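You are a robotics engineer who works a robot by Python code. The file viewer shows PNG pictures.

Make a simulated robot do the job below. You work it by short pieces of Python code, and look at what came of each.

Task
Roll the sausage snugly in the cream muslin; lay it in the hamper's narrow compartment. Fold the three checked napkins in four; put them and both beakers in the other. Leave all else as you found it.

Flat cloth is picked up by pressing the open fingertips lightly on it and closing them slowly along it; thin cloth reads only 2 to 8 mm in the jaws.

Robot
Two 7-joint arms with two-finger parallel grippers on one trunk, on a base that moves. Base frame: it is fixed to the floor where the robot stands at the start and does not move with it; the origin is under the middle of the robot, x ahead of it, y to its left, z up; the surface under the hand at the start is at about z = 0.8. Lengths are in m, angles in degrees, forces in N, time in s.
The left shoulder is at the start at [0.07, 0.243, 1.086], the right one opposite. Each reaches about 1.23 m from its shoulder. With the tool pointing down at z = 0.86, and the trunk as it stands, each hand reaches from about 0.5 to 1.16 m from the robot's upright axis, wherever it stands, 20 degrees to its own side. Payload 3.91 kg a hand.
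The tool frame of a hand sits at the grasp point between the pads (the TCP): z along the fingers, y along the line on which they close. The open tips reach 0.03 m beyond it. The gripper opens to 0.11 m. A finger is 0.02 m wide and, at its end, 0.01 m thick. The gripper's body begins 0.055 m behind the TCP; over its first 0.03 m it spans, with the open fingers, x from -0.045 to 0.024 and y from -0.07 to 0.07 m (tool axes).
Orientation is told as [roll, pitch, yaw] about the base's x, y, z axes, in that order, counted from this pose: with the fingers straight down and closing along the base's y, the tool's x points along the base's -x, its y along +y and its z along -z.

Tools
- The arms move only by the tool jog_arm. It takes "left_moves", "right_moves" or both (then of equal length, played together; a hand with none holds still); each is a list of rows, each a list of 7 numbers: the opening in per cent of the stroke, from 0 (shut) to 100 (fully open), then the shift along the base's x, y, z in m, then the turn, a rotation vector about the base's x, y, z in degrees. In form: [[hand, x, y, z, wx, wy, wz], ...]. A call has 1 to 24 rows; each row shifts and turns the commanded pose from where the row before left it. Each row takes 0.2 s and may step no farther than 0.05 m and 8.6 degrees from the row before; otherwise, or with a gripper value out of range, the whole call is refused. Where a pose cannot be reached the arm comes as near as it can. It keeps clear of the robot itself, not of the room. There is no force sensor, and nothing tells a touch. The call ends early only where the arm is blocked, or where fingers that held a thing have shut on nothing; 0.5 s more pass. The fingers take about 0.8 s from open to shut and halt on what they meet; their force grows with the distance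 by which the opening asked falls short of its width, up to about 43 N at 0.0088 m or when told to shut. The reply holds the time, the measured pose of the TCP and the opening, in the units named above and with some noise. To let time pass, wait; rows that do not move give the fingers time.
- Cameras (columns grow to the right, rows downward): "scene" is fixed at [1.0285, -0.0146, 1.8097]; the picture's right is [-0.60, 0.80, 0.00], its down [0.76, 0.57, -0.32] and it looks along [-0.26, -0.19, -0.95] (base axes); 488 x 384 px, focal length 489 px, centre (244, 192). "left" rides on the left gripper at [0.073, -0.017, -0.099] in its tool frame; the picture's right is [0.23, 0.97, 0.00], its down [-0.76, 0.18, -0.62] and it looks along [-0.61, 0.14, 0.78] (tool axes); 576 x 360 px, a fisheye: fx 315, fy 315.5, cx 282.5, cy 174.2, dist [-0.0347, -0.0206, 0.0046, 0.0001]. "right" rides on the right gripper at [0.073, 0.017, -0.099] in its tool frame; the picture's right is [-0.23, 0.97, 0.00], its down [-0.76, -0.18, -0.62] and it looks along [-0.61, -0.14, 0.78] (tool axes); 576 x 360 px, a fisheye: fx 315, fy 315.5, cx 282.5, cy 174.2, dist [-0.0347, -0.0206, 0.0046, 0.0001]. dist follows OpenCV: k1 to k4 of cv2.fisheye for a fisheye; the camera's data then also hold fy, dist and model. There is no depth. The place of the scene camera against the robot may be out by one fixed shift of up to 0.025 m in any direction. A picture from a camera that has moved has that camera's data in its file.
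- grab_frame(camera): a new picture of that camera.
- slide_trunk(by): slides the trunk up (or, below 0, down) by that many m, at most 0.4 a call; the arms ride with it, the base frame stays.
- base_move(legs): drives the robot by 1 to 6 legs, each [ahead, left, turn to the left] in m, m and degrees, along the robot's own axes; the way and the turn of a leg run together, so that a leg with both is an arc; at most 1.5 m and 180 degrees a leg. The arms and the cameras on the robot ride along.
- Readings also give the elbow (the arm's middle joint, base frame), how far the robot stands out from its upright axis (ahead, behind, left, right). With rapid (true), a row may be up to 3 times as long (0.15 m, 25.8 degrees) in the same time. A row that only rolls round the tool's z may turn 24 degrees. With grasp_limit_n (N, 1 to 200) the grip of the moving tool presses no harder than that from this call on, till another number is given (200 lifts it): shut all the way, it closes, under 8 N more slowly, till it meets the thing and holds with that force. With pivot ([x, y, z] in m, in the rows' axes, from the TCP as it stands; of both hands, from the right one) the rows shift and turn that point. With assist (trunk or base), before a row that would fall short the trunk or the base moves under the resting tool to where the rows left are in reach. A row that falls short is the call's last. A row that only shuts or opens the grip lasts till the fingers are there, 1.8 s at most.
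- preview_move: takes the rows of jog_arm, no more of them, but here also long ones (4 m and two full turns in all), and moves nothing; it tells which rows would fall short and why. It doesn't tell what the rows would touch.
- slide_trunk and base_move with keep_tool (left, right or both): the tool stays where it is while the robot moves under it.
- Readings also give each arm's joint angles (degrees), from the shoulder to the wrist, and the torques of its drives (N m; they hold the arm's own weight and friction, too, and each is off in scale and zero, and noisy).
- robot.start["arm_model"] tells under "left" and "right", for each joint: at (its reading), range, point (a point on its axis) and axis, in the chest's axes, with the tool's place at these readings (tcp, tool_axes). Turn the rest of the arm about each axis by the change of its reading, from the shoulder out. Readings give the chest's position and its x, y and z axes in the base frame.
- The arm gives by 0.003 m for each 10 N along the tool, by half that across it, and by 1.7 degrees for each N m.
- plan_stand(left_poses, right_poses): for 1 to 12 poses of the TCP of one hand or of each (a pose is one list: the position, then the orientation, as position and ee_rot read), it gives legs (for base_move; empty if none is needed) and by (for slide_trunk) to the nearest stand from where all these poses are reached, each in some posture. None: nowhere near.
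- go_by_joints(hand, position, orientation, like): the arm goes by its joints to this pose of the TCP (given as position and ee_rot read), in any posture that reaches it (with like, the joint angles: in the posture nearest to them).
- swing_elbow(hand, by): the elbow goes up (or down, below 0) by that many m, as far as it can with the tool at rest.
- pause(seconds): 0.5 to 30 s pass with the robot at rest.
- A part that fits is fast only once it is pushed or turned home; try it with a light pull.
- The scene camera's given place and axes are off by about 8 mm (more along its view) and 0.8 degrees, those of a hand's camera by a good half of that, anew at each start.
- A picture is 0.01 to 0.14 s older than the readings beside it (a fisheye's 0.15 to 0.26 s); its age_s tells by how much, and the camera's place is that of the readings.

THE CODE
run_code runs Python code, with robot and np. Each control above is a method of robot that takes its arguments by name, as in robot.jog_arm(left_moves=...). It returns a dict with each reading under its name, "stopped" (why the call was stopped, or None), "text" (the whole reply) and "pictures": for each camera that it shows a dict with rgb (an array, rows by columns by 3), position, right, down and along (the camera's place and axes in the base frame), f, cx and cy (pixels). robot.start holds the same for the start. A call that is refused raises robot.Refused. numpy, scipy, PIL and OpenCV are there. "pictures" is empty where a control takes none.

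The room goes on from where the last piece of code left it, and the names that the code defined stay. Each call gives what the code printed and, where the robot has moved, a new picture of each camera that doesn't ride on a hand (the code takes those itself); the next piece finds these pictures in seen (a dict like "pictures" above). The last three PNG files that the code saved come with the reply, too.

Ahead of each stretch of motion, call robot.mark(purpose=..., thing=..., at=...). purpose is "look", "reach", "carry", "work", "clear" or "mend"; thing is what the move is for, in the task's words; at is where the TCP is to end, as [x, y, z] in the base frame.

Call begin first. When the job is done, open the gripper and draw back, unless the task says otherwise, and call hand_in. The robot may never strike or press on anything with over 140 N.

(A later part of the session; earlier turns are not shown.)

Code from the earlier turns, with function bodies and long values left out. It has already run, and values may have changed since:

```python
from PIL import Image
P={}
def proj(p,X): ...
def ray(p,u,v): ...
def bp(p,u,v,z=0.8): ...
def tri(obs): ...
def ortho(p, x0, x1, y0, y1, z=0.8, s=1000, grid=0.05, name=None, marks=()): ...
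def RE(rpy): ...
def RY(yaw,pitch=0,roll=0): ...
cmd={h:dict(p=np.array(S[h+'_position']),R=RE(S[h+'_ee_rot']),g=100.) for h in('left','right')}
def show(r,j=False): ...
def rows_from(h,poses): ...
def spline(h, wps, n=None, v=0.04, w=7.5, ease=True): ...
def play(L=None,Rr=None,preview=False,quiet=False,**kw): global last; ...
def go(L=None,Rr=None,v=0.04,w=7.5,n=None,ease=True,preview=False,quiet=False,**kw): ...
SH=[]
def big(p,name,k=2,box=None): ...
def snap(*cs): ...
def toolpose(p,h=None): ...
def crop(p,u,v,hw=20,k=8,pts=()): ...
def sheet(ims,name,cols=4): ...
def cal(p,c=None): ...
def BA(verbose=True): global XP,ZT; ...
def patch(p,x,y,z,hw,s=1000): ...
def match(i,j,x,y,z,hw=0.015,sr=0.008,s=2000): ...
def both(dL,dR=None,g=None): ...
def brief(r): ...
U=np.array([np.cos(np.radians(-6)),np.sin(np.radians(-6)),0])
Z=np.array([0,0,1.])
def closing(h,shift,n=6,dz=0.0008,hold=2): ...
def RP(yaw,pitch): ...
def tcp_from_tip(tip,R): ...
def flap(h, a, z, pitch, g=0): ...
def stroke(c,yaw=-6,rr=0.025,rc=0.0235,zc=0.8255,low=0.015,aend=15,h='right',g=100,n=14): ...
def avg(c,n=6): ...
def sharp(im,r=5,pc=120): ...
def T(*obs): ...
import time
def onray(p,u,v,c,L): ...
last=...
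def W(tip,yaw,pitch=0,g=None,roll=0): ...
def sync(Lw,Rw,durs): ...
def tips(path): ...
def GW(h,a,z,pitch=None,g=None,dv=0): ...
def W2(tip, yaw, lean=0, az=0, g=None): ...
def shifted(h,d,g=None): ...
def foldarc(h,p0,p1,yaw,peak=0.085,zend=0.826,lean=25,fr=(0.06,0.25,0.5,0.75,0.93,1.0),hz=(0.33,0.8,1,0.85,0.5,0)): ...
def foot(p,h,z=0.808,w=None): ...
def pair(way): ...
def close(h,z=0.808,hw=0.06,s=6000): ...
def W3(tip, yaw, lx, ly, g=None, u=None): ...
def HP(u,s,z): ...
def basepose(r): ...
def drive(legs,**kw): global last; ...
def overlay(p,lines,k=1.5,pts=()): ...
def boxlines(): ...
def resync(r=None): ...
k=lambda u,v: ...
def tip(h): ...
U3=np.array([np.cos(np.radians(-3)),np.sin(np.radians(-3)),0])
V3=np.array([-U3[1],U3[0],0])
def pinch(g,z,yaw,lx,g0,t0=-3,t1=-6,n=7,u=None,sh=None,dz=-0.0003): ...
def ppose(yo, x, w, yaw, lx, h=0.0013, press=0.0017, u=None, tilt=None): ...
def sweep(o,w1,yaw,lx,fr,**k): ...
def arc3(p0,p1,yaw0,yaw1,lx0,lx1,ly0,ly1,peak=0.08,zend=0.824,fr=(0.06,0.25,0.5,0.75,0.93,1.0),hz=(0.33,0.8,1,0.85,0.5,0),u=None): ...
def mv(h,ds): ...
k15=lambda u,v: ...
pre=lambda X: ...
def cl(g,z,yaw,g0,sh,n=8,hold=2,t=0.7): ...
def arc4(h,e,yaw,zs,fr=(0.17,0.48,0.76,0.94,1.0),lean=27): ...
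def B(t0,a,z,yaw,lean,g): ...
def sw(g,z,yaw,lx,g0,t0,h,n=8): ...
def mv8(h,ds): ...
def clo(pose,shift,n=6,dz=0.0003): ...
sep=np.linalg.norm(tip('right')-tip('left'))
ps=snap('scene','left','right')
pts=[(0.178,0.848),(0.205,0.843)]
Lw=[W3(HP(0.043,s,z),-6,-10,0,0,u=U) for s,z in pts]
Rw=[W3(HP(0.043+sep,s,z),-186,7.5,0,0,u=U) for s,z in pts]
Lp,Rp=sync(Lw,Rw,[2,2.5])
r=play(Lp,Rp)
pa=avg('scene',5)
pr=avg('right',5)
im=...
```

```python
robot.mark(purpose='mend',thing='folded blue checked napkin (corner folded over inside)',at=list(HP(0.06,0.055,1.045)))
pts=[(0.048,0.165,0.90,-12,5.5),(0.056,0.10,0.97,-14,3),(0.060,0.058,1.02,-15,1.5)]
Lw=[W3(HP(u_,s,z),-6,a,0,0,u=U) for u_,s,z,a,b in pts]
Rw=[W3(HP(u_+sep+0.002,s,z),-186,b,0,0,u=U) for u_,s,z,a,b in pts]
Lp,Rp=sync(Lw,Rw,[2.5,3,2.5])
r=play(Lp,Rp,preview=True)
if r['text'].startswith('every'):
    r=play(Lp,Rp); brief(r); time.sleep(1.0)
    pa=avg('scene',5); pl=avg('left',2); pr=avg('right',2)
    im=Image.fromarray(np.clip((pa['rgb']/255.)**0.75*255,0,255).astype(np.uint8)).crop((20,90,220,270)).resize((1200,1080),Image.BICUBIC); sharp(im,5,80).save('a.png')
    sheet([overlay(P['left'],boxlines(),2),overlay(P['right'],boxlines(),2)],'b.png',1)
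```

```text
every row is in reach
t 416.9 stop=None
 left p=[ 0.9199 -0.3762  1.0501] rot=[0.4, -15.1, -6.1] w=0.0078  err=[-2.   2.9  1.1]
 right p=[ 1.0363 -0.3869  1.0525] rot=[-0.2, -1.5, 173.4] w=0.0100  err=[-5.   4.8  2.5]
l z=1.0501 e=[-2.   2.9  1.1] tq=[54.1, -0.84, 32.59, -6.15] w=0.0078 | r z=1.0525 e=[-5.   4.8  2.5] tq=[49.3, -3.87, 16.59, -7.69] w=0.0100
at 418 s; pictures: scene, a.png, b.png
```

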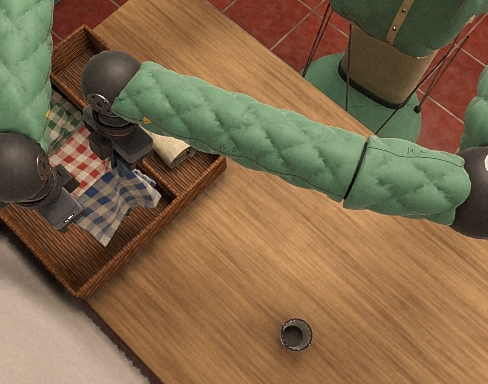

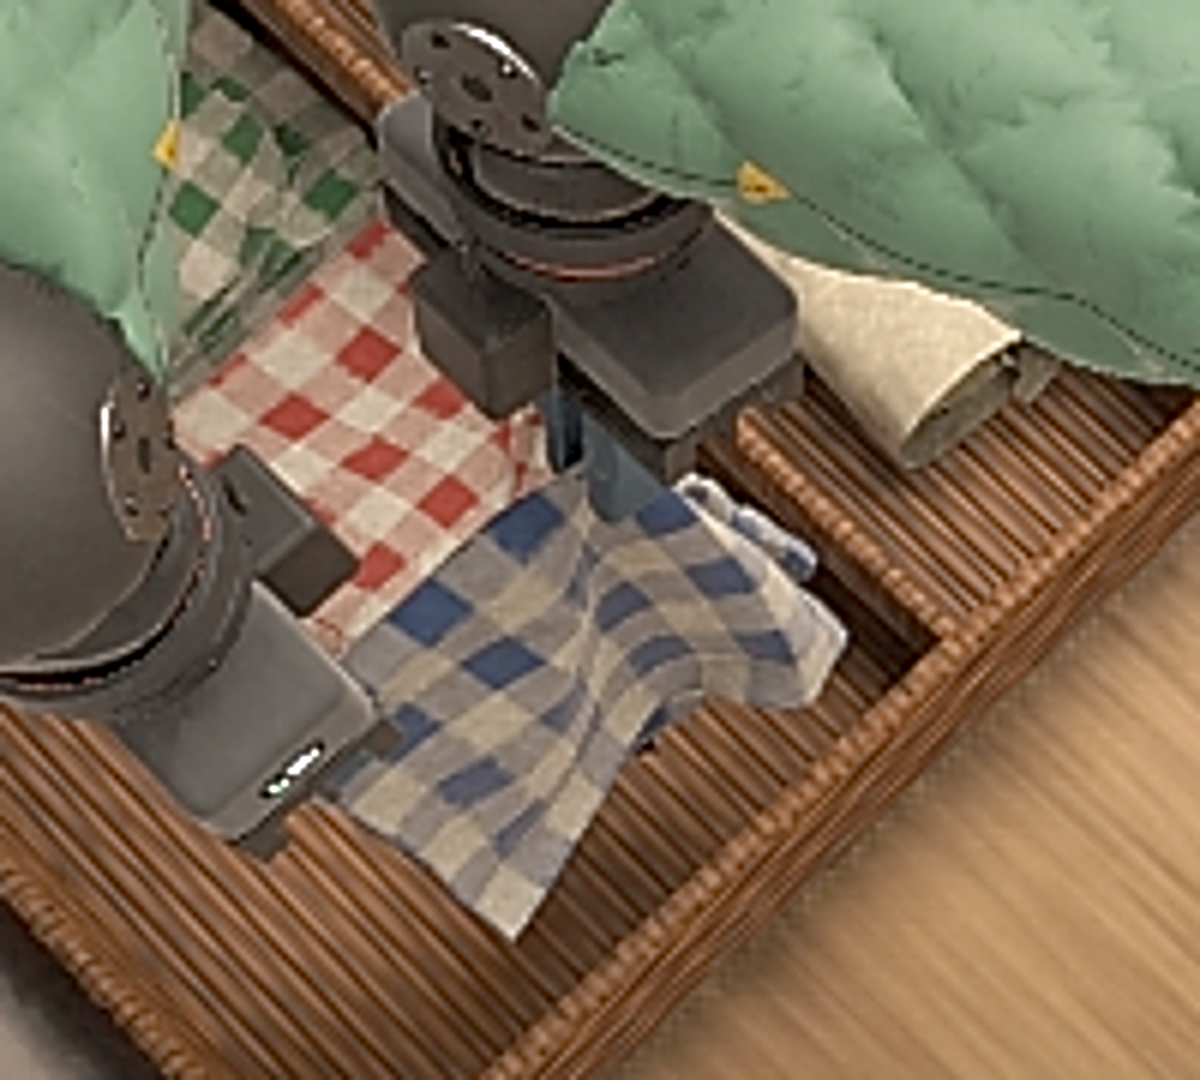

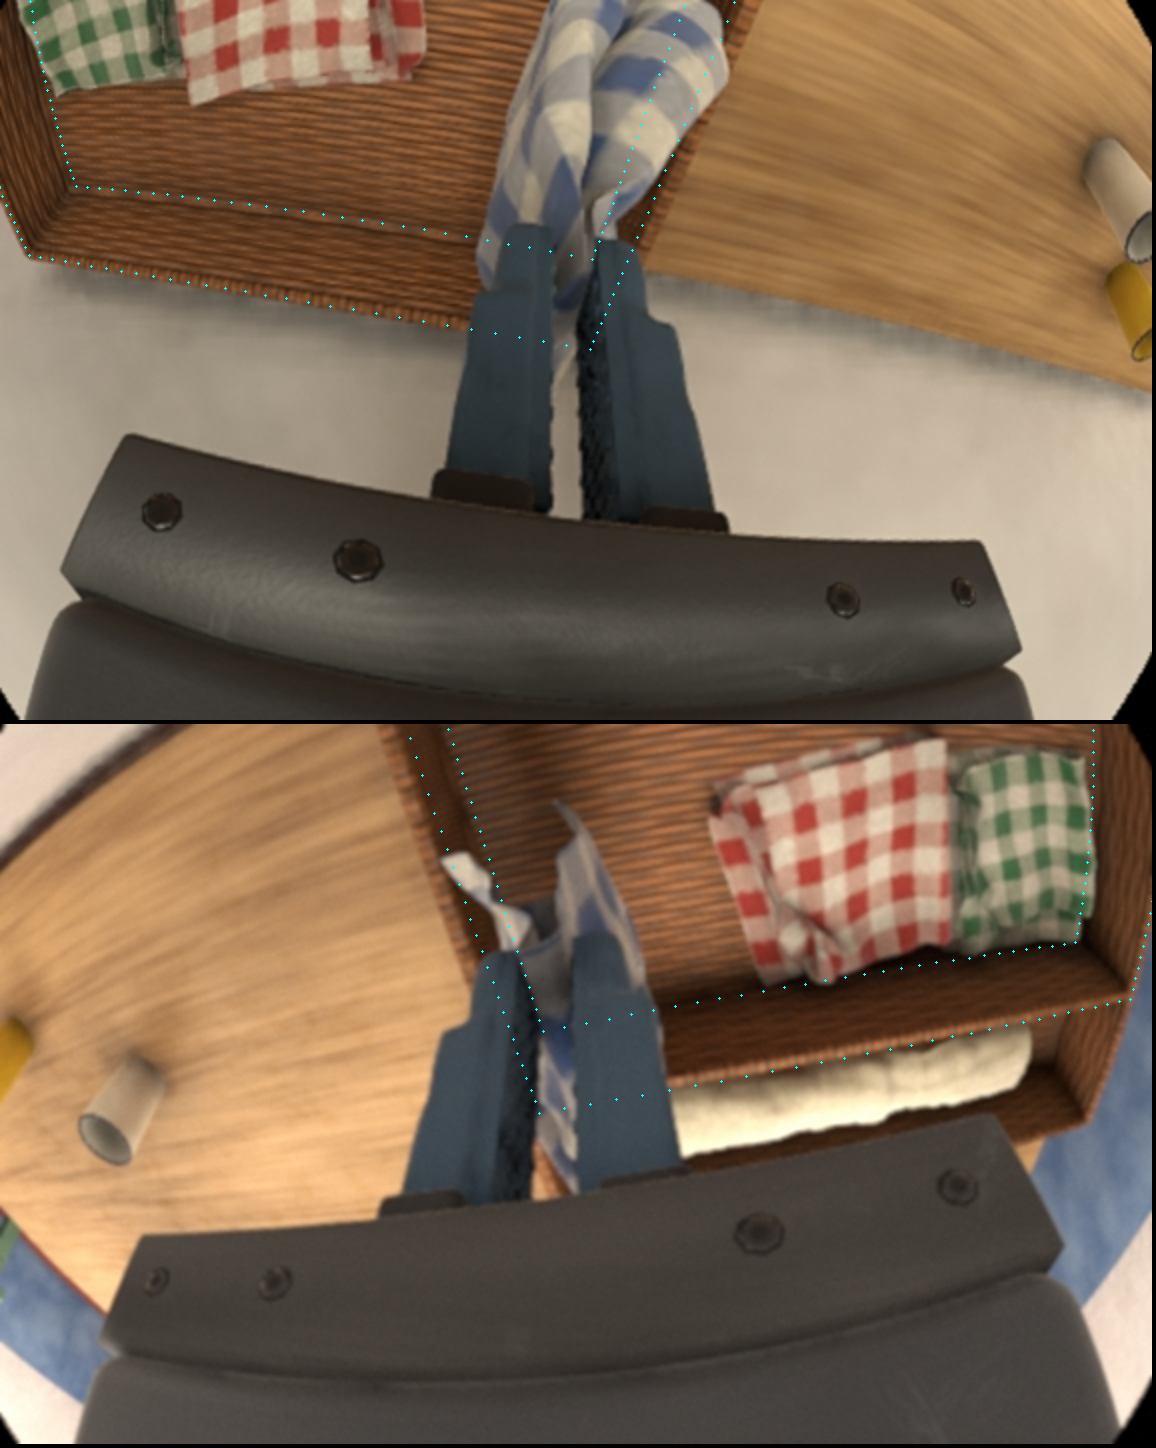

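```python
def zoom(p,box,k,gam=0.7,r=5):
    im=Image.fromarray(np.clip((p['rgb']/255.)**gam*255,0,255).astype(np.uint8)).crop(box); return sharp(im.resize((im.width*k,im.height*k),Image.BICUBIC),r,70)
pr=avg('right',10); pa=avg('scene',12)
rights=[p for p in SH if p['cam']=='right' and 396<p['read'].get('t',0)<415]
print([(p['id'],p['read']['t']) for p in rights])
sel=[rights[0],rights[1],rights[2],pr]
sheet([zoom(p,(190,0,350,170),5) for p in sel],'a.png',2)
zoom(pa,(65,155,175,255),11,0.65,8).save('b.png')
```

```text
[(326, 396.9), (328, 398.9), (331, 407.0), (334, 412.4), (337, 412.4), (340, 413.8)]
at 418 s; pictures: a.png, b.png
```

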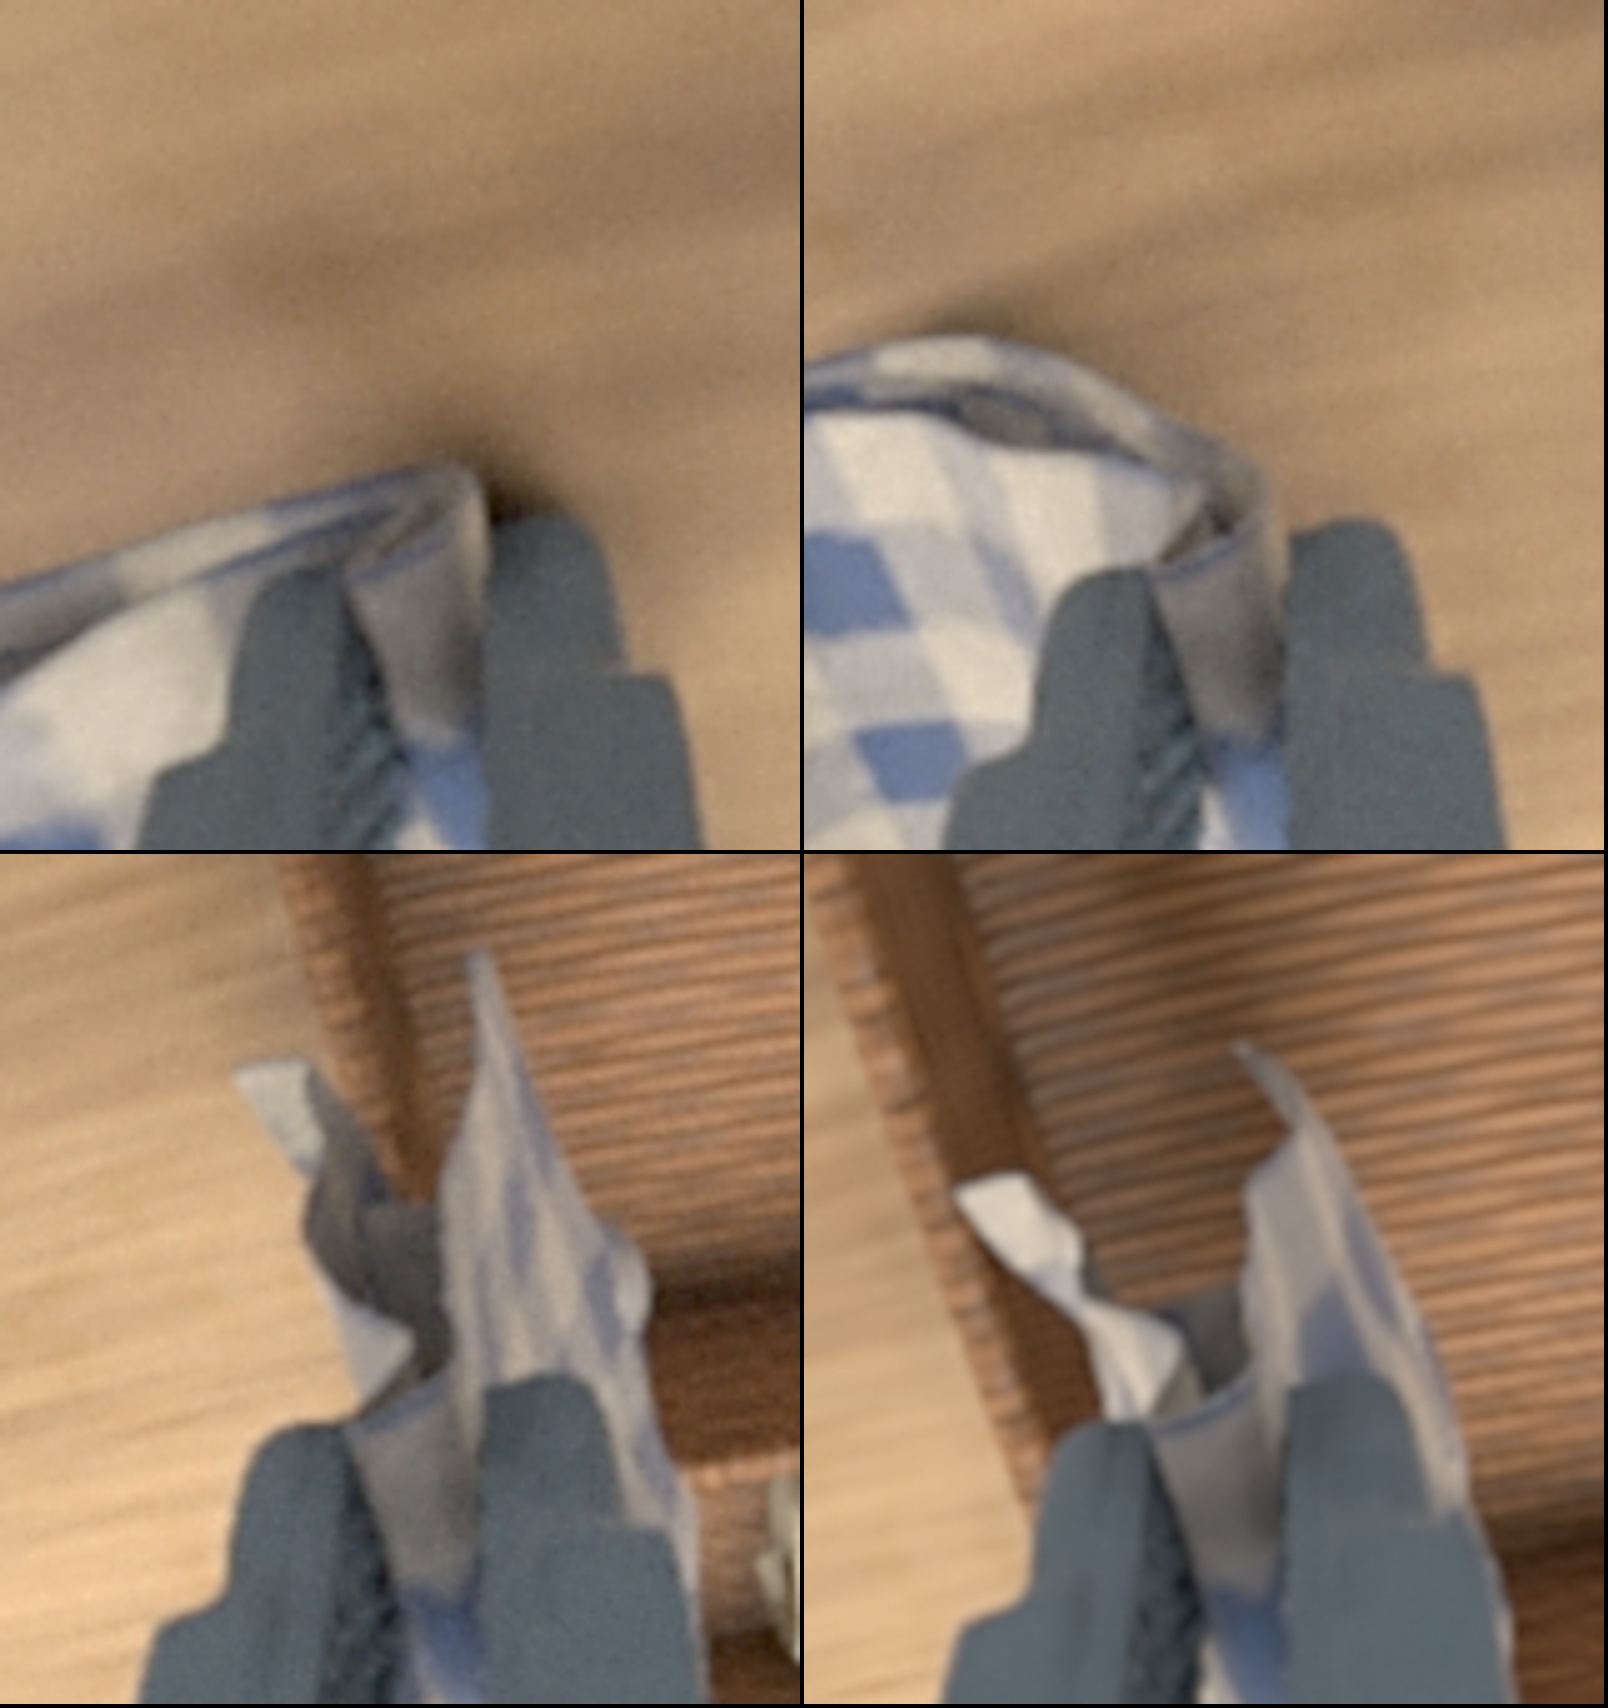

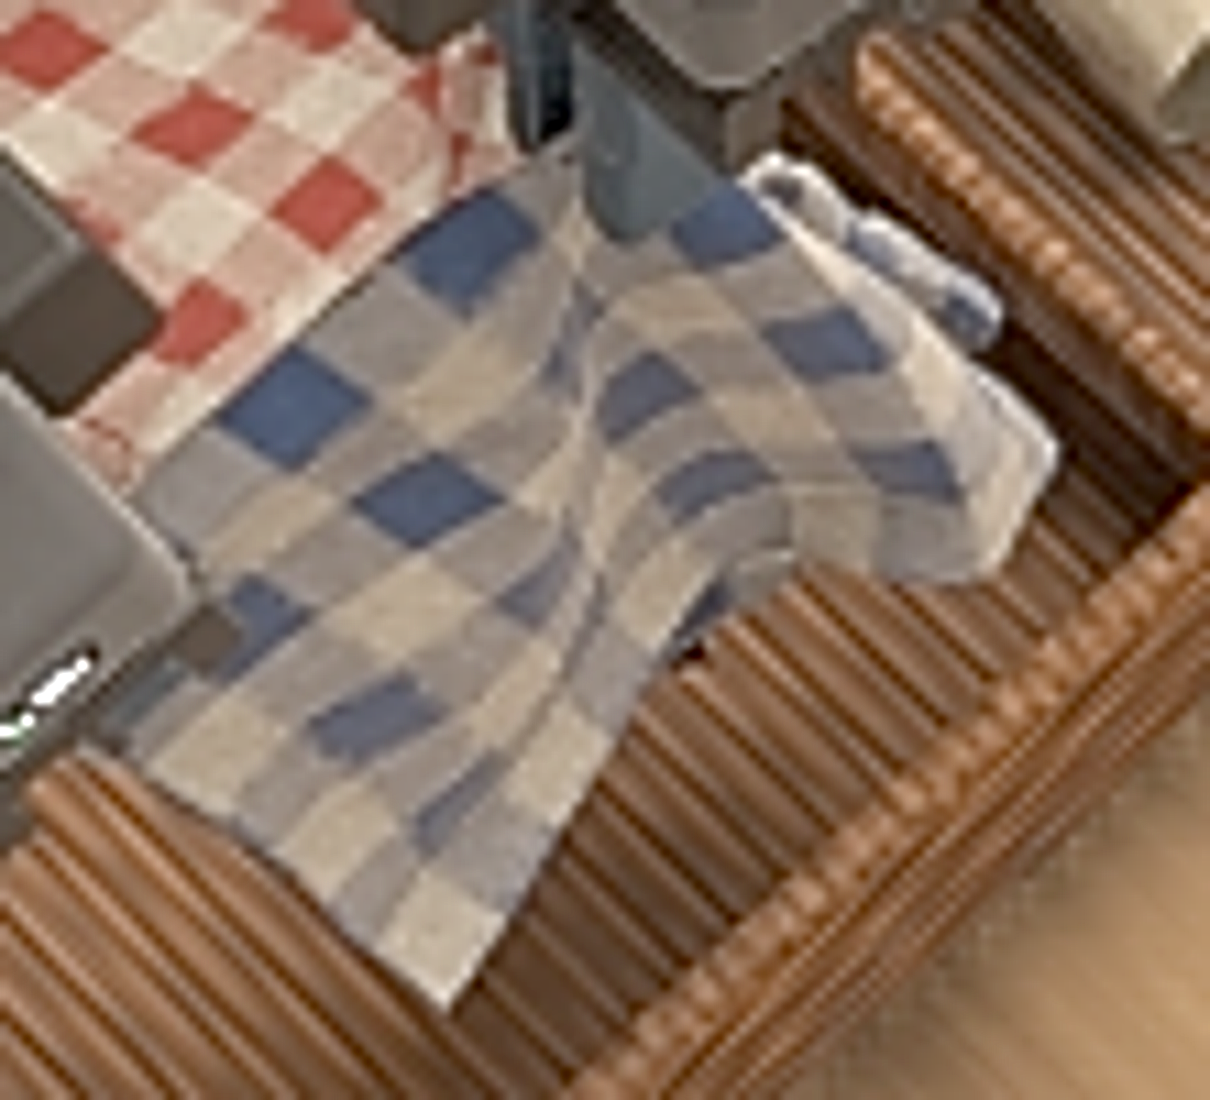

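```python
def pair(c,a,lL,lR,sp,g=0,ly=0):
    u=np.array([np.cos(np.radians(a)),np.sin(np.radians(a)),0]); c=np.array(c,float)
    return W3(c-u*sp/2,a,lL,ly,g,u=u),W3(c+u*sp/2,a-180,lR,ly,g,u=u)
sp=np.linalg.norm(tip('right')-tip('left')); c0=(tip('right')+tip('left'))/2; print(sp,c0)
robot.mark(purpose='mend',thing='folded blue checked napkin (inner layer slid down)',at=[0.72,-0.14,0.852])
spec=[([0.965,-0.345,1.06],-20,-13,3),([0.93,-0.22,1.06],-55,-11,5),([0.91,-0.11,1.02],-88,-10,6),([0.895,-0.09,0.965],-96,-10,6),([0.85,-0.085,0.915],-96,-10,6),([0.785,-0.08,0.862],-96,-10,6),([0.715,-0.073,0.821],-96,-10,6)]
ws=[pair(c,a,l1,l2,sp) for c,a,l1,l2 in spec]
Lp,Rp=sync([w[0] for w in ws],[w[1] for w in ws],[2.4,4.8,4.6,2.2,2.2,3,3.4])
for h,pp in(('left',Lp),('right',Rp)):
    rr=np.array(rows_from(h,pp)); print(h,len(rr),np.linalg.norm(rr[:,1:4],axis=1).max(),np.linalg.norm(rr[:,4:],axis=1).max())
print(np.round(np.linalg.norm(tips(Lp)-tips(Rp),axis=1),3))
r=play(Lp,Rp,preview=True)
```

```text
0.11149525103857219 [ 0.9851 -0.3858  1.02  ]
left 24 0.03413361049048635 7.255036898559738
right 24 0.03128129001764154 7.255036898559737
[0.112 0.112 0.111 0.11  0.11  0.11  0.111 0.111 0.111 0.111 0.111 0.111 0.111 0.111 0.112 0.112 0.111 0.111 0.111 0.111 0.111 0.111 0.111 0.111]
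every row is in reach
at 418 s; pictures: scene
```

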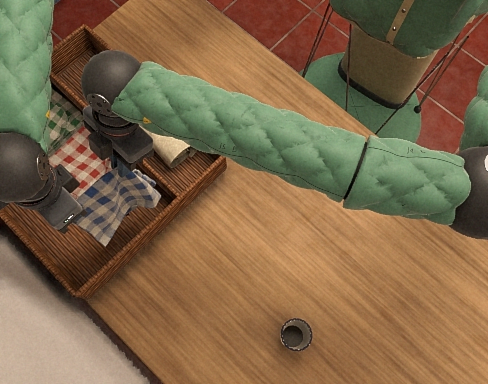

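```python
r=play(Lp,Rp); show(r,True); time.sleep(0.6)
pa=avg('scene',5); pl=avg('left',2); pr=avg('right',2)
sheet([Image.fromarray(P[h]['rgb']).resize((1152,720),Image.BICUBIC) for h in('left','right')],'b.png',1)
sheet([sharp(ortho(cal(p),0.67,0.93,-0.2,0.04,z=0.806,s=2500,grid=0.02),4,80) for p in(pa,pl,pr)],'a.png',3)
```

```text
t 422.8 stop=None
 left p=[ 0.7189 -0.0082  0.8511] rot=[0.3, -9.9, -95.8] w=0.0080  err=[-2.5  4.2  0.6]
 right p=[ 0.7041 -0.1257  0.853 ] rot=[-0.2, -5.7, 83.7] w=0.0100  err=[-4.7  5.9  2.2]
t 422.8 stop=None
 left p=[ 0.7189 -0.0082  0.8511] rot=[0.3, -9.9, -95.8] w=0.0080  err=[-2.5  4.2  0.6]
   q=[87.6, 58.8, -92.5, 125.4, 90.5, -78.3, -30.2] tq=[34.28, -1.13, 30.34, -2.05, -0.4, 0.09, 0.69] el=[0.477, 0.462, 1.074]
 right p=[ 0.7041 -0.1257  0.853 ] rot=[-0.2, -5.7, 83.7] w=0.0100  err=[-4.7  5.9  2.2]
   q=[132.6, 1.0, -139.8, 116.5, -53.5, 31.0, 173.2] tq=[35.99, 7.61, 8.35, -6.77, 0.06, 0.54, -0.27] el=[0.592, -0.451, 1.434]
at 423 s; pictures: scene, b.png, a.png
```

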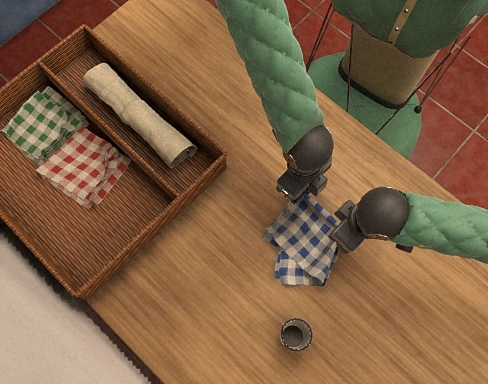

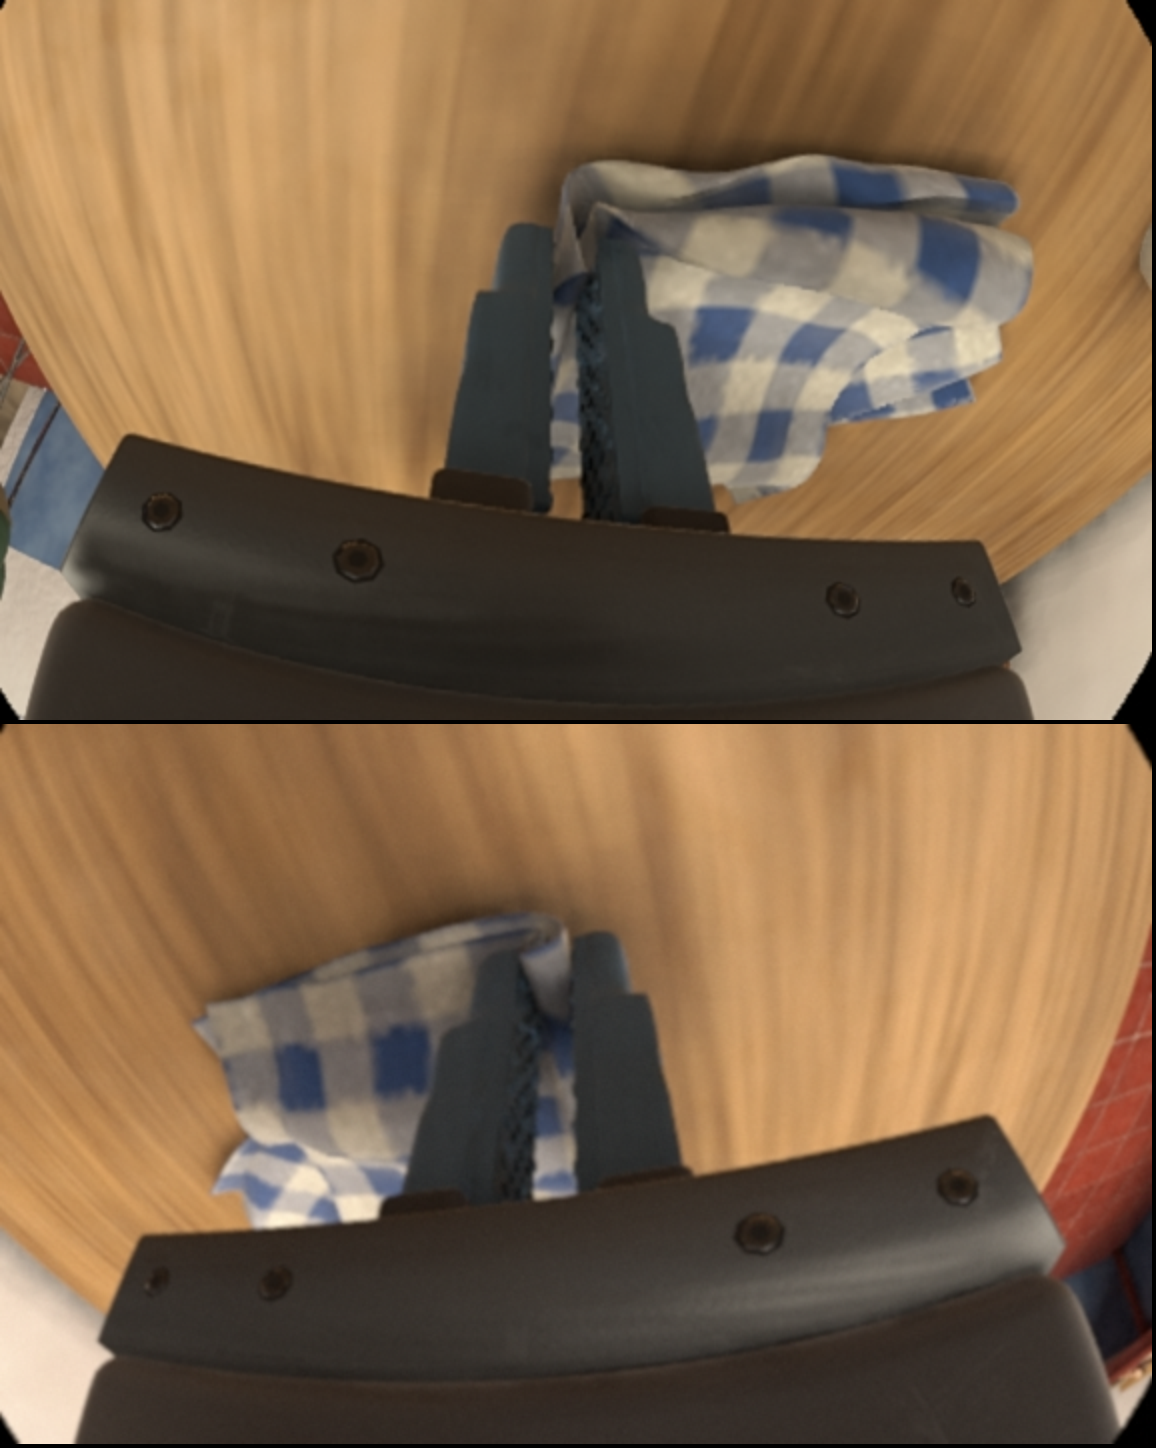

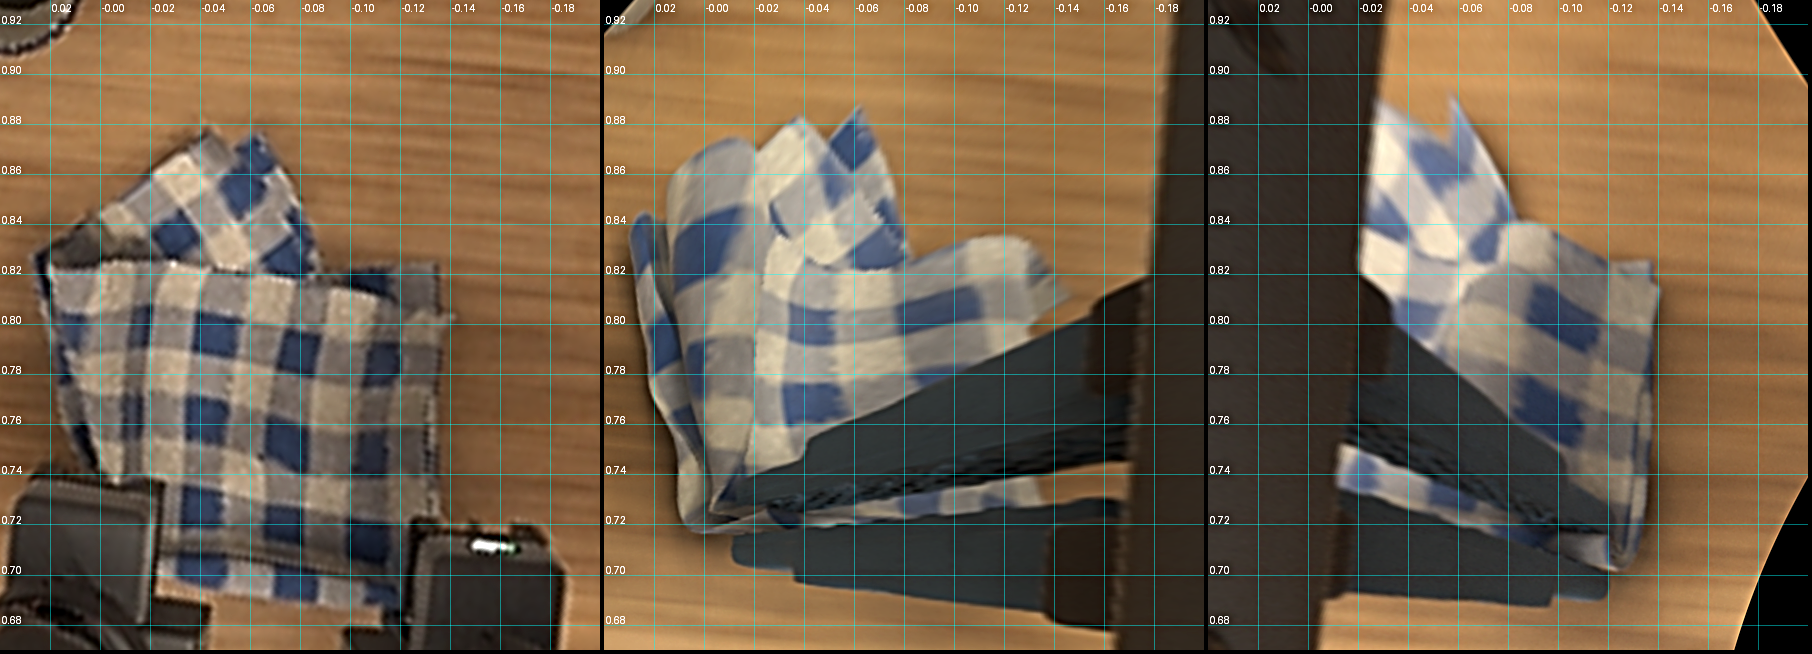

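```python
robot.mark(purpose='mend',thing='blue checked napkin (spread again by two corners)',at=[0.795,-0.11,0.832])
tl,tr=tip('left'),tip('right')
Lp=[shifted('left',-U*0.004,16),shifted('left',-U*0.008,28),shifted('left',-U*0.010+Z*0.004,30),shifted('left',-U*0.012+Z*0.02,30)]
Rp=[shifted('right',-U*0.004,16),shifted('right',-U*0.008,28),shifted('right',-U*0.010+Z*0.004,30),shifted('right',-U*0.012+Z*0.02,30)]
sv={h:dict(cmd[h]) for h in cmd}
cmd['left']=dict(p=Lp[-1][0],R=Lp[-1][1],g=30.); cmd['right']=dict(p=Rp[-1][0],R=Rp[-1][1],g=30.)
Lw=[W2([0.715,0.0,0.88],-80,9,100,34),W2([0.75,-0.035,0.885],-42,7,140,40),W2([0.797,-0.11,0.87],-4,3,176,44)]
Rw=[W2([0.745,-0.155,0.885],-260,6,-80,34),W2([0.86,-0.16,0.905],-222,6,-40,40),W2([0.925,-0.125,0.905],-184,6,-4,44)]
L2,R2=sync(Lw,Rw,[2.6,5,5])
cmd.update(sv)
Lp+=L2; Rp+=R2
for h,pp in(('left',Lp),('right',Rp)):
    rr=np.array(rows_from(h,pp)); print(h,len(rr),np.linalg.norm(rr[:,1:4],axis=1).max(),np.linalg.norm(rr[:,4:],axis=1).max())
print(np.round(np.linalg.norm(tips(Lp)-tips(Rp),axis=1),3))
r=play(Lp,Rp,preview=True)
if r['text'].startswith('every'):
    r=play(Lp,Rp); show(r,True); time.sleep(0.6)
    pa=avg('scene',3); pl=avg('left',2); pr=avg('right',2)
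    sheet([Image.fromarray(P[h]['rgb']).resize((1152,720),Image.BICUBIC) for h in('left','right')],'b.png',1)
    sheet([sharp(ortho(cal(p),0.67,0.91,-0.2,0.04,z=0.806,s=3200,grid=0.02),4,80) for p in(pl,pr)],'a.png',3)
```

```text
left 18 0.020167713125606335 7.5493620439648765
right 18 0.029324349446881788 7.512862678344987
[0.111 0.111 0.111 0.111 0.124 0.145 0.157 0.162 0.165 0.167 0.168 0.168 0.165 0.159 0.15  0.141 0.136 0.134]
every row is in reach
t 427.7 stop=None
 left p=[ 0.7934 -0.1072  0.8999] rot=[0.4, -3.0, -4.1] w=0.0469  err=[-2.   2.7 -0.1]
 right p=[ 0.923  -0.1212  0.9362] rot=[0.0, -6.0, 175.2] w=0.0486  err=[-5.1  4.   1.4]
t 427.7 stop=None
 left p=[ 0.7934 -0.1072  0.8999] rot=[0.4, -3.0, -4.1] w=0.0469  err=[-2.   2.7 -0.1]
   q=[92.8, 42.4, -92.1, 116.0, 88.1, -88.1, 69.0] tq=[44.96, -2.53, 32.47, -2.17, -0.44, 0.3, 0.69] el=[0.59, 0.357, 1.106]
 right p=[ 0.923  -0.1212  0.9362] rot=[0.0, -6.0, 175.2] w=0.0486  err=[-5.1  4.   1.4]
   q=[113.0, 10.5, -118.7, 82.3, -57.5, 73.1, 65.1] tq=[49.48, 2.34, 16.13, -8.13, 0.26, 0.31, -0.25] el=[0.677, -0.531, 1.281]
at 428 s; pictures: scene, b.png, a.png
```

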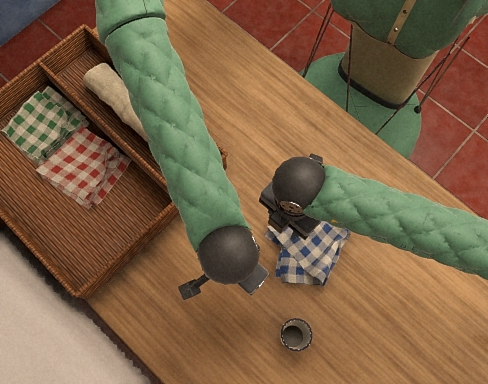

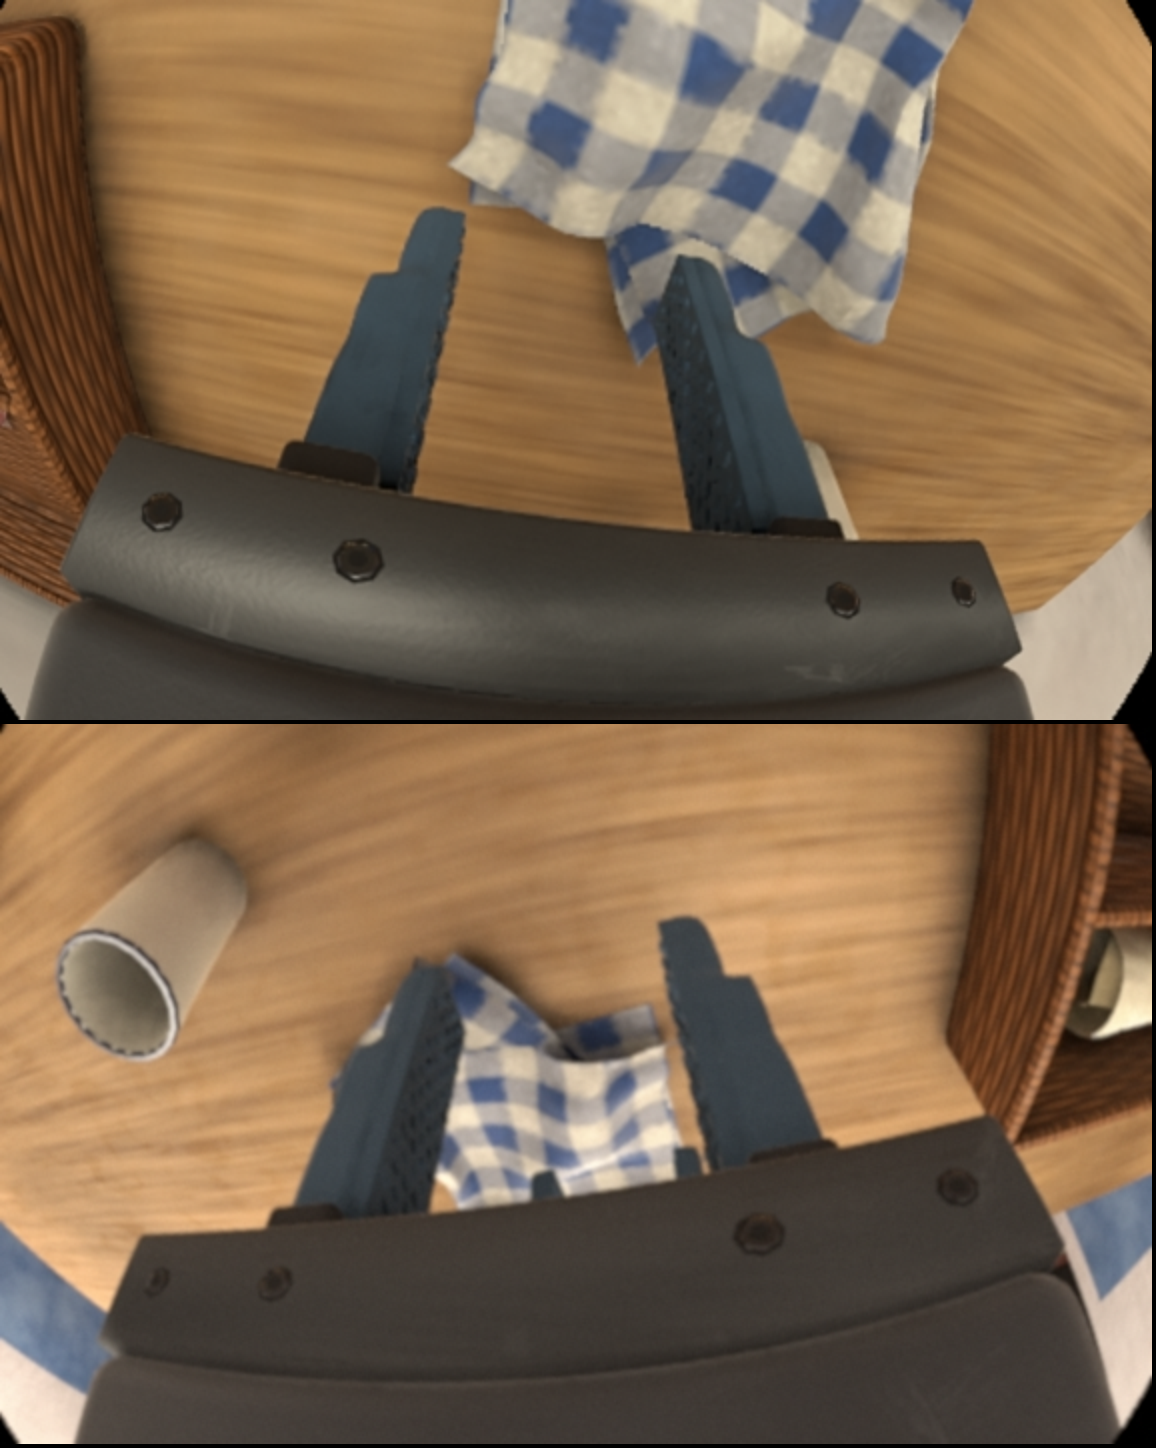

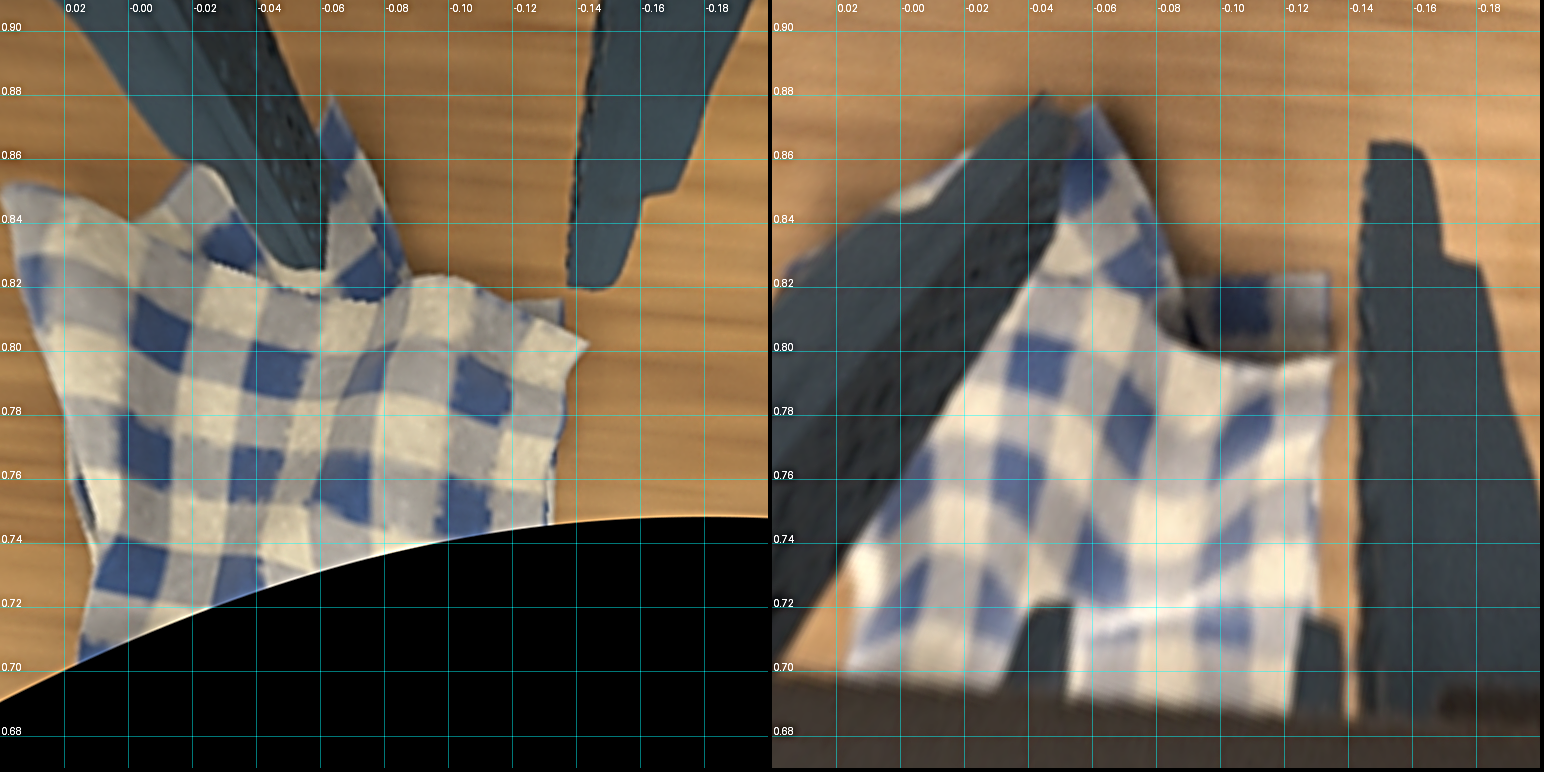

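```python
oL=np.array([-0.002,0.0027,0]); oR=np.array([-0.005,0.004,0])
U2=np.array([np.cos(np.radians(-3)),np.sin(np.radians(-3)),0]); V2=V3
gL=np.array([0.796,-0.1235,0])-oL
Lp,_=sync([W3(gL+Z*0.835,-3,-2,0.3,42,u=U3),W3(gL+Z*0.8012,-3,-2,0.3,42,u=U3)],None,[1.4,2.4])
r=play(Lp,None); brief(r); time.sleep(0.4)
sheet([close('left',0.803)],'c.png',1)
p=snap('right')[0]; zoom(p,(200,90,380,260),6).save('b.png')
```

```text
t 429.1 stop=None
 left p=[ 0.7955 -0.1231  0.8331] rot=[-0.2, -1.9, -3.2] w=0.0469  err=[-1.5  2.9  1.9]
 right p=[ 0.9232 -0.1211  0.9367] rot=[0.0, -6.0, 175.2] w=0.0486  err=[-4.9  4.1  1.9]
l z=0.8331 e=[-1.5  2.9  1.9] tq=[42.55, -2.45, 29.94, -2.34] w=0.0469 | r z=0.9367 e=[-4.9  4.1  1.9] tq=[48.6, 2.33, 15.99, -7.76] w=0.0486
at 429 s; pictures: scene, c.png, b.png
```

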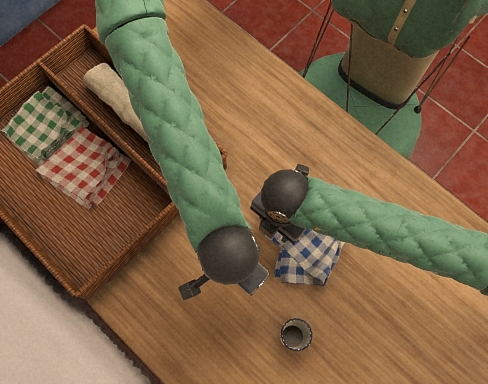

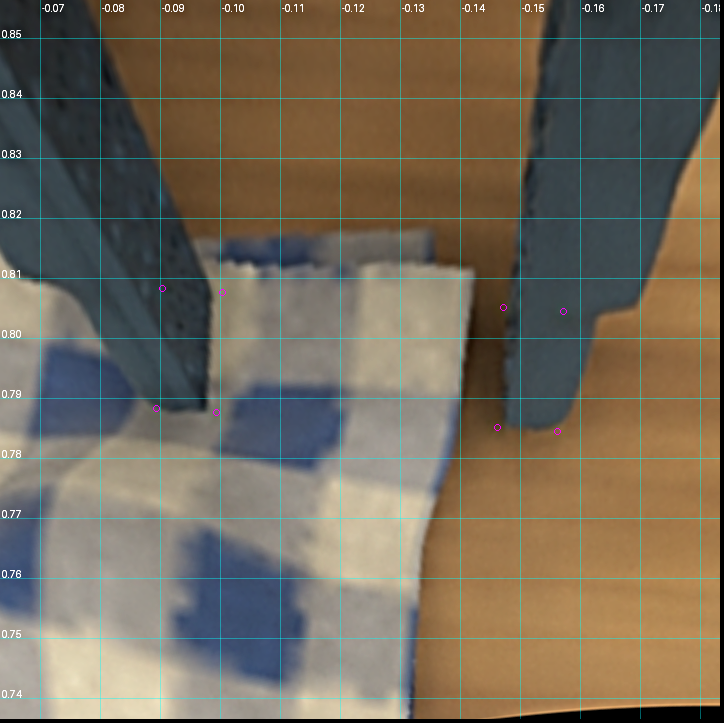

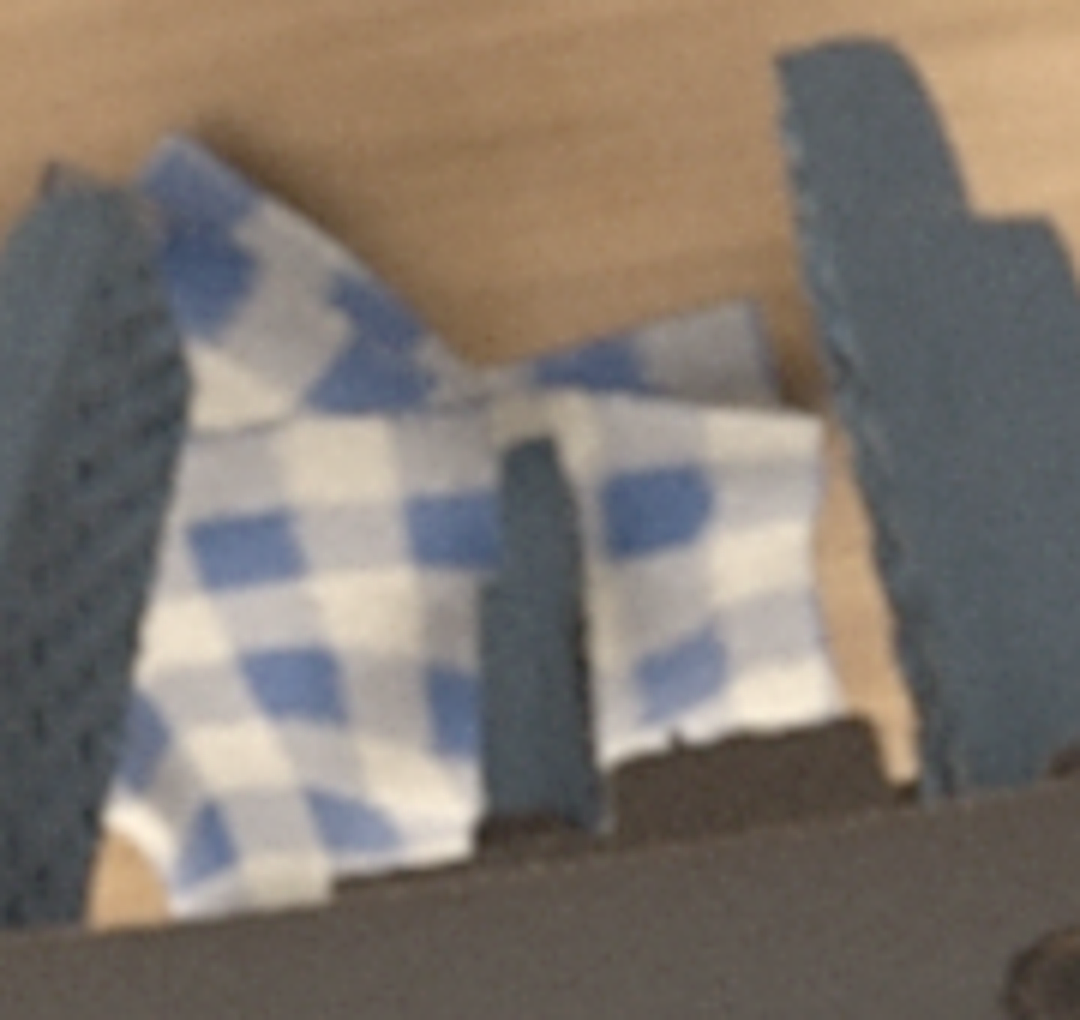

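```python
n=7; w0=0.0462
Lp=[W3(gL+Z*0.8008,-3,-2,-0.8,42,u=U3)]+[W3(gL+V3*min(w0*k/n/2,0.0215)+Z*0.8008,-3,-2,-0.8-1.0*k/n,42*(1-k/n),u=U3) for k in range(1,n+1)]
Lp+=[Lp[-1]]*2
r=play(Lp,None); brief(r); time.sleep(0.4)
sheet([close('left',0.803)],'c.png',1)
p=snap('right')[0]; zoom(p,(200,90,380,260),6).save('b.png')
```

```text
t 431.1 stop=None
 left p=[ 0.7968 -0.1035  0.8326] rot=[1.9, -2.1, -3.2] w=0.0019  err=[-1.2  2.1  1.8]
 right p=[ 0.9234 -0.1209  0.9365] rot=[0.0, -6.0, 175.2] w=0.0486  err=[-4.7  4.3  1.7]
l z=0.8326 e=[-1.2  2.1  1.8] tq=[42.18, -1.91, 28.81, -2.05] w=0.0019 | r z=0.9365 e=[-4.7  4.3  1.7] tq=[48.68, 2.53, 16.28, -8.02] w=0.0486
at 431 s; pictures: scene, c.png, b.png
```

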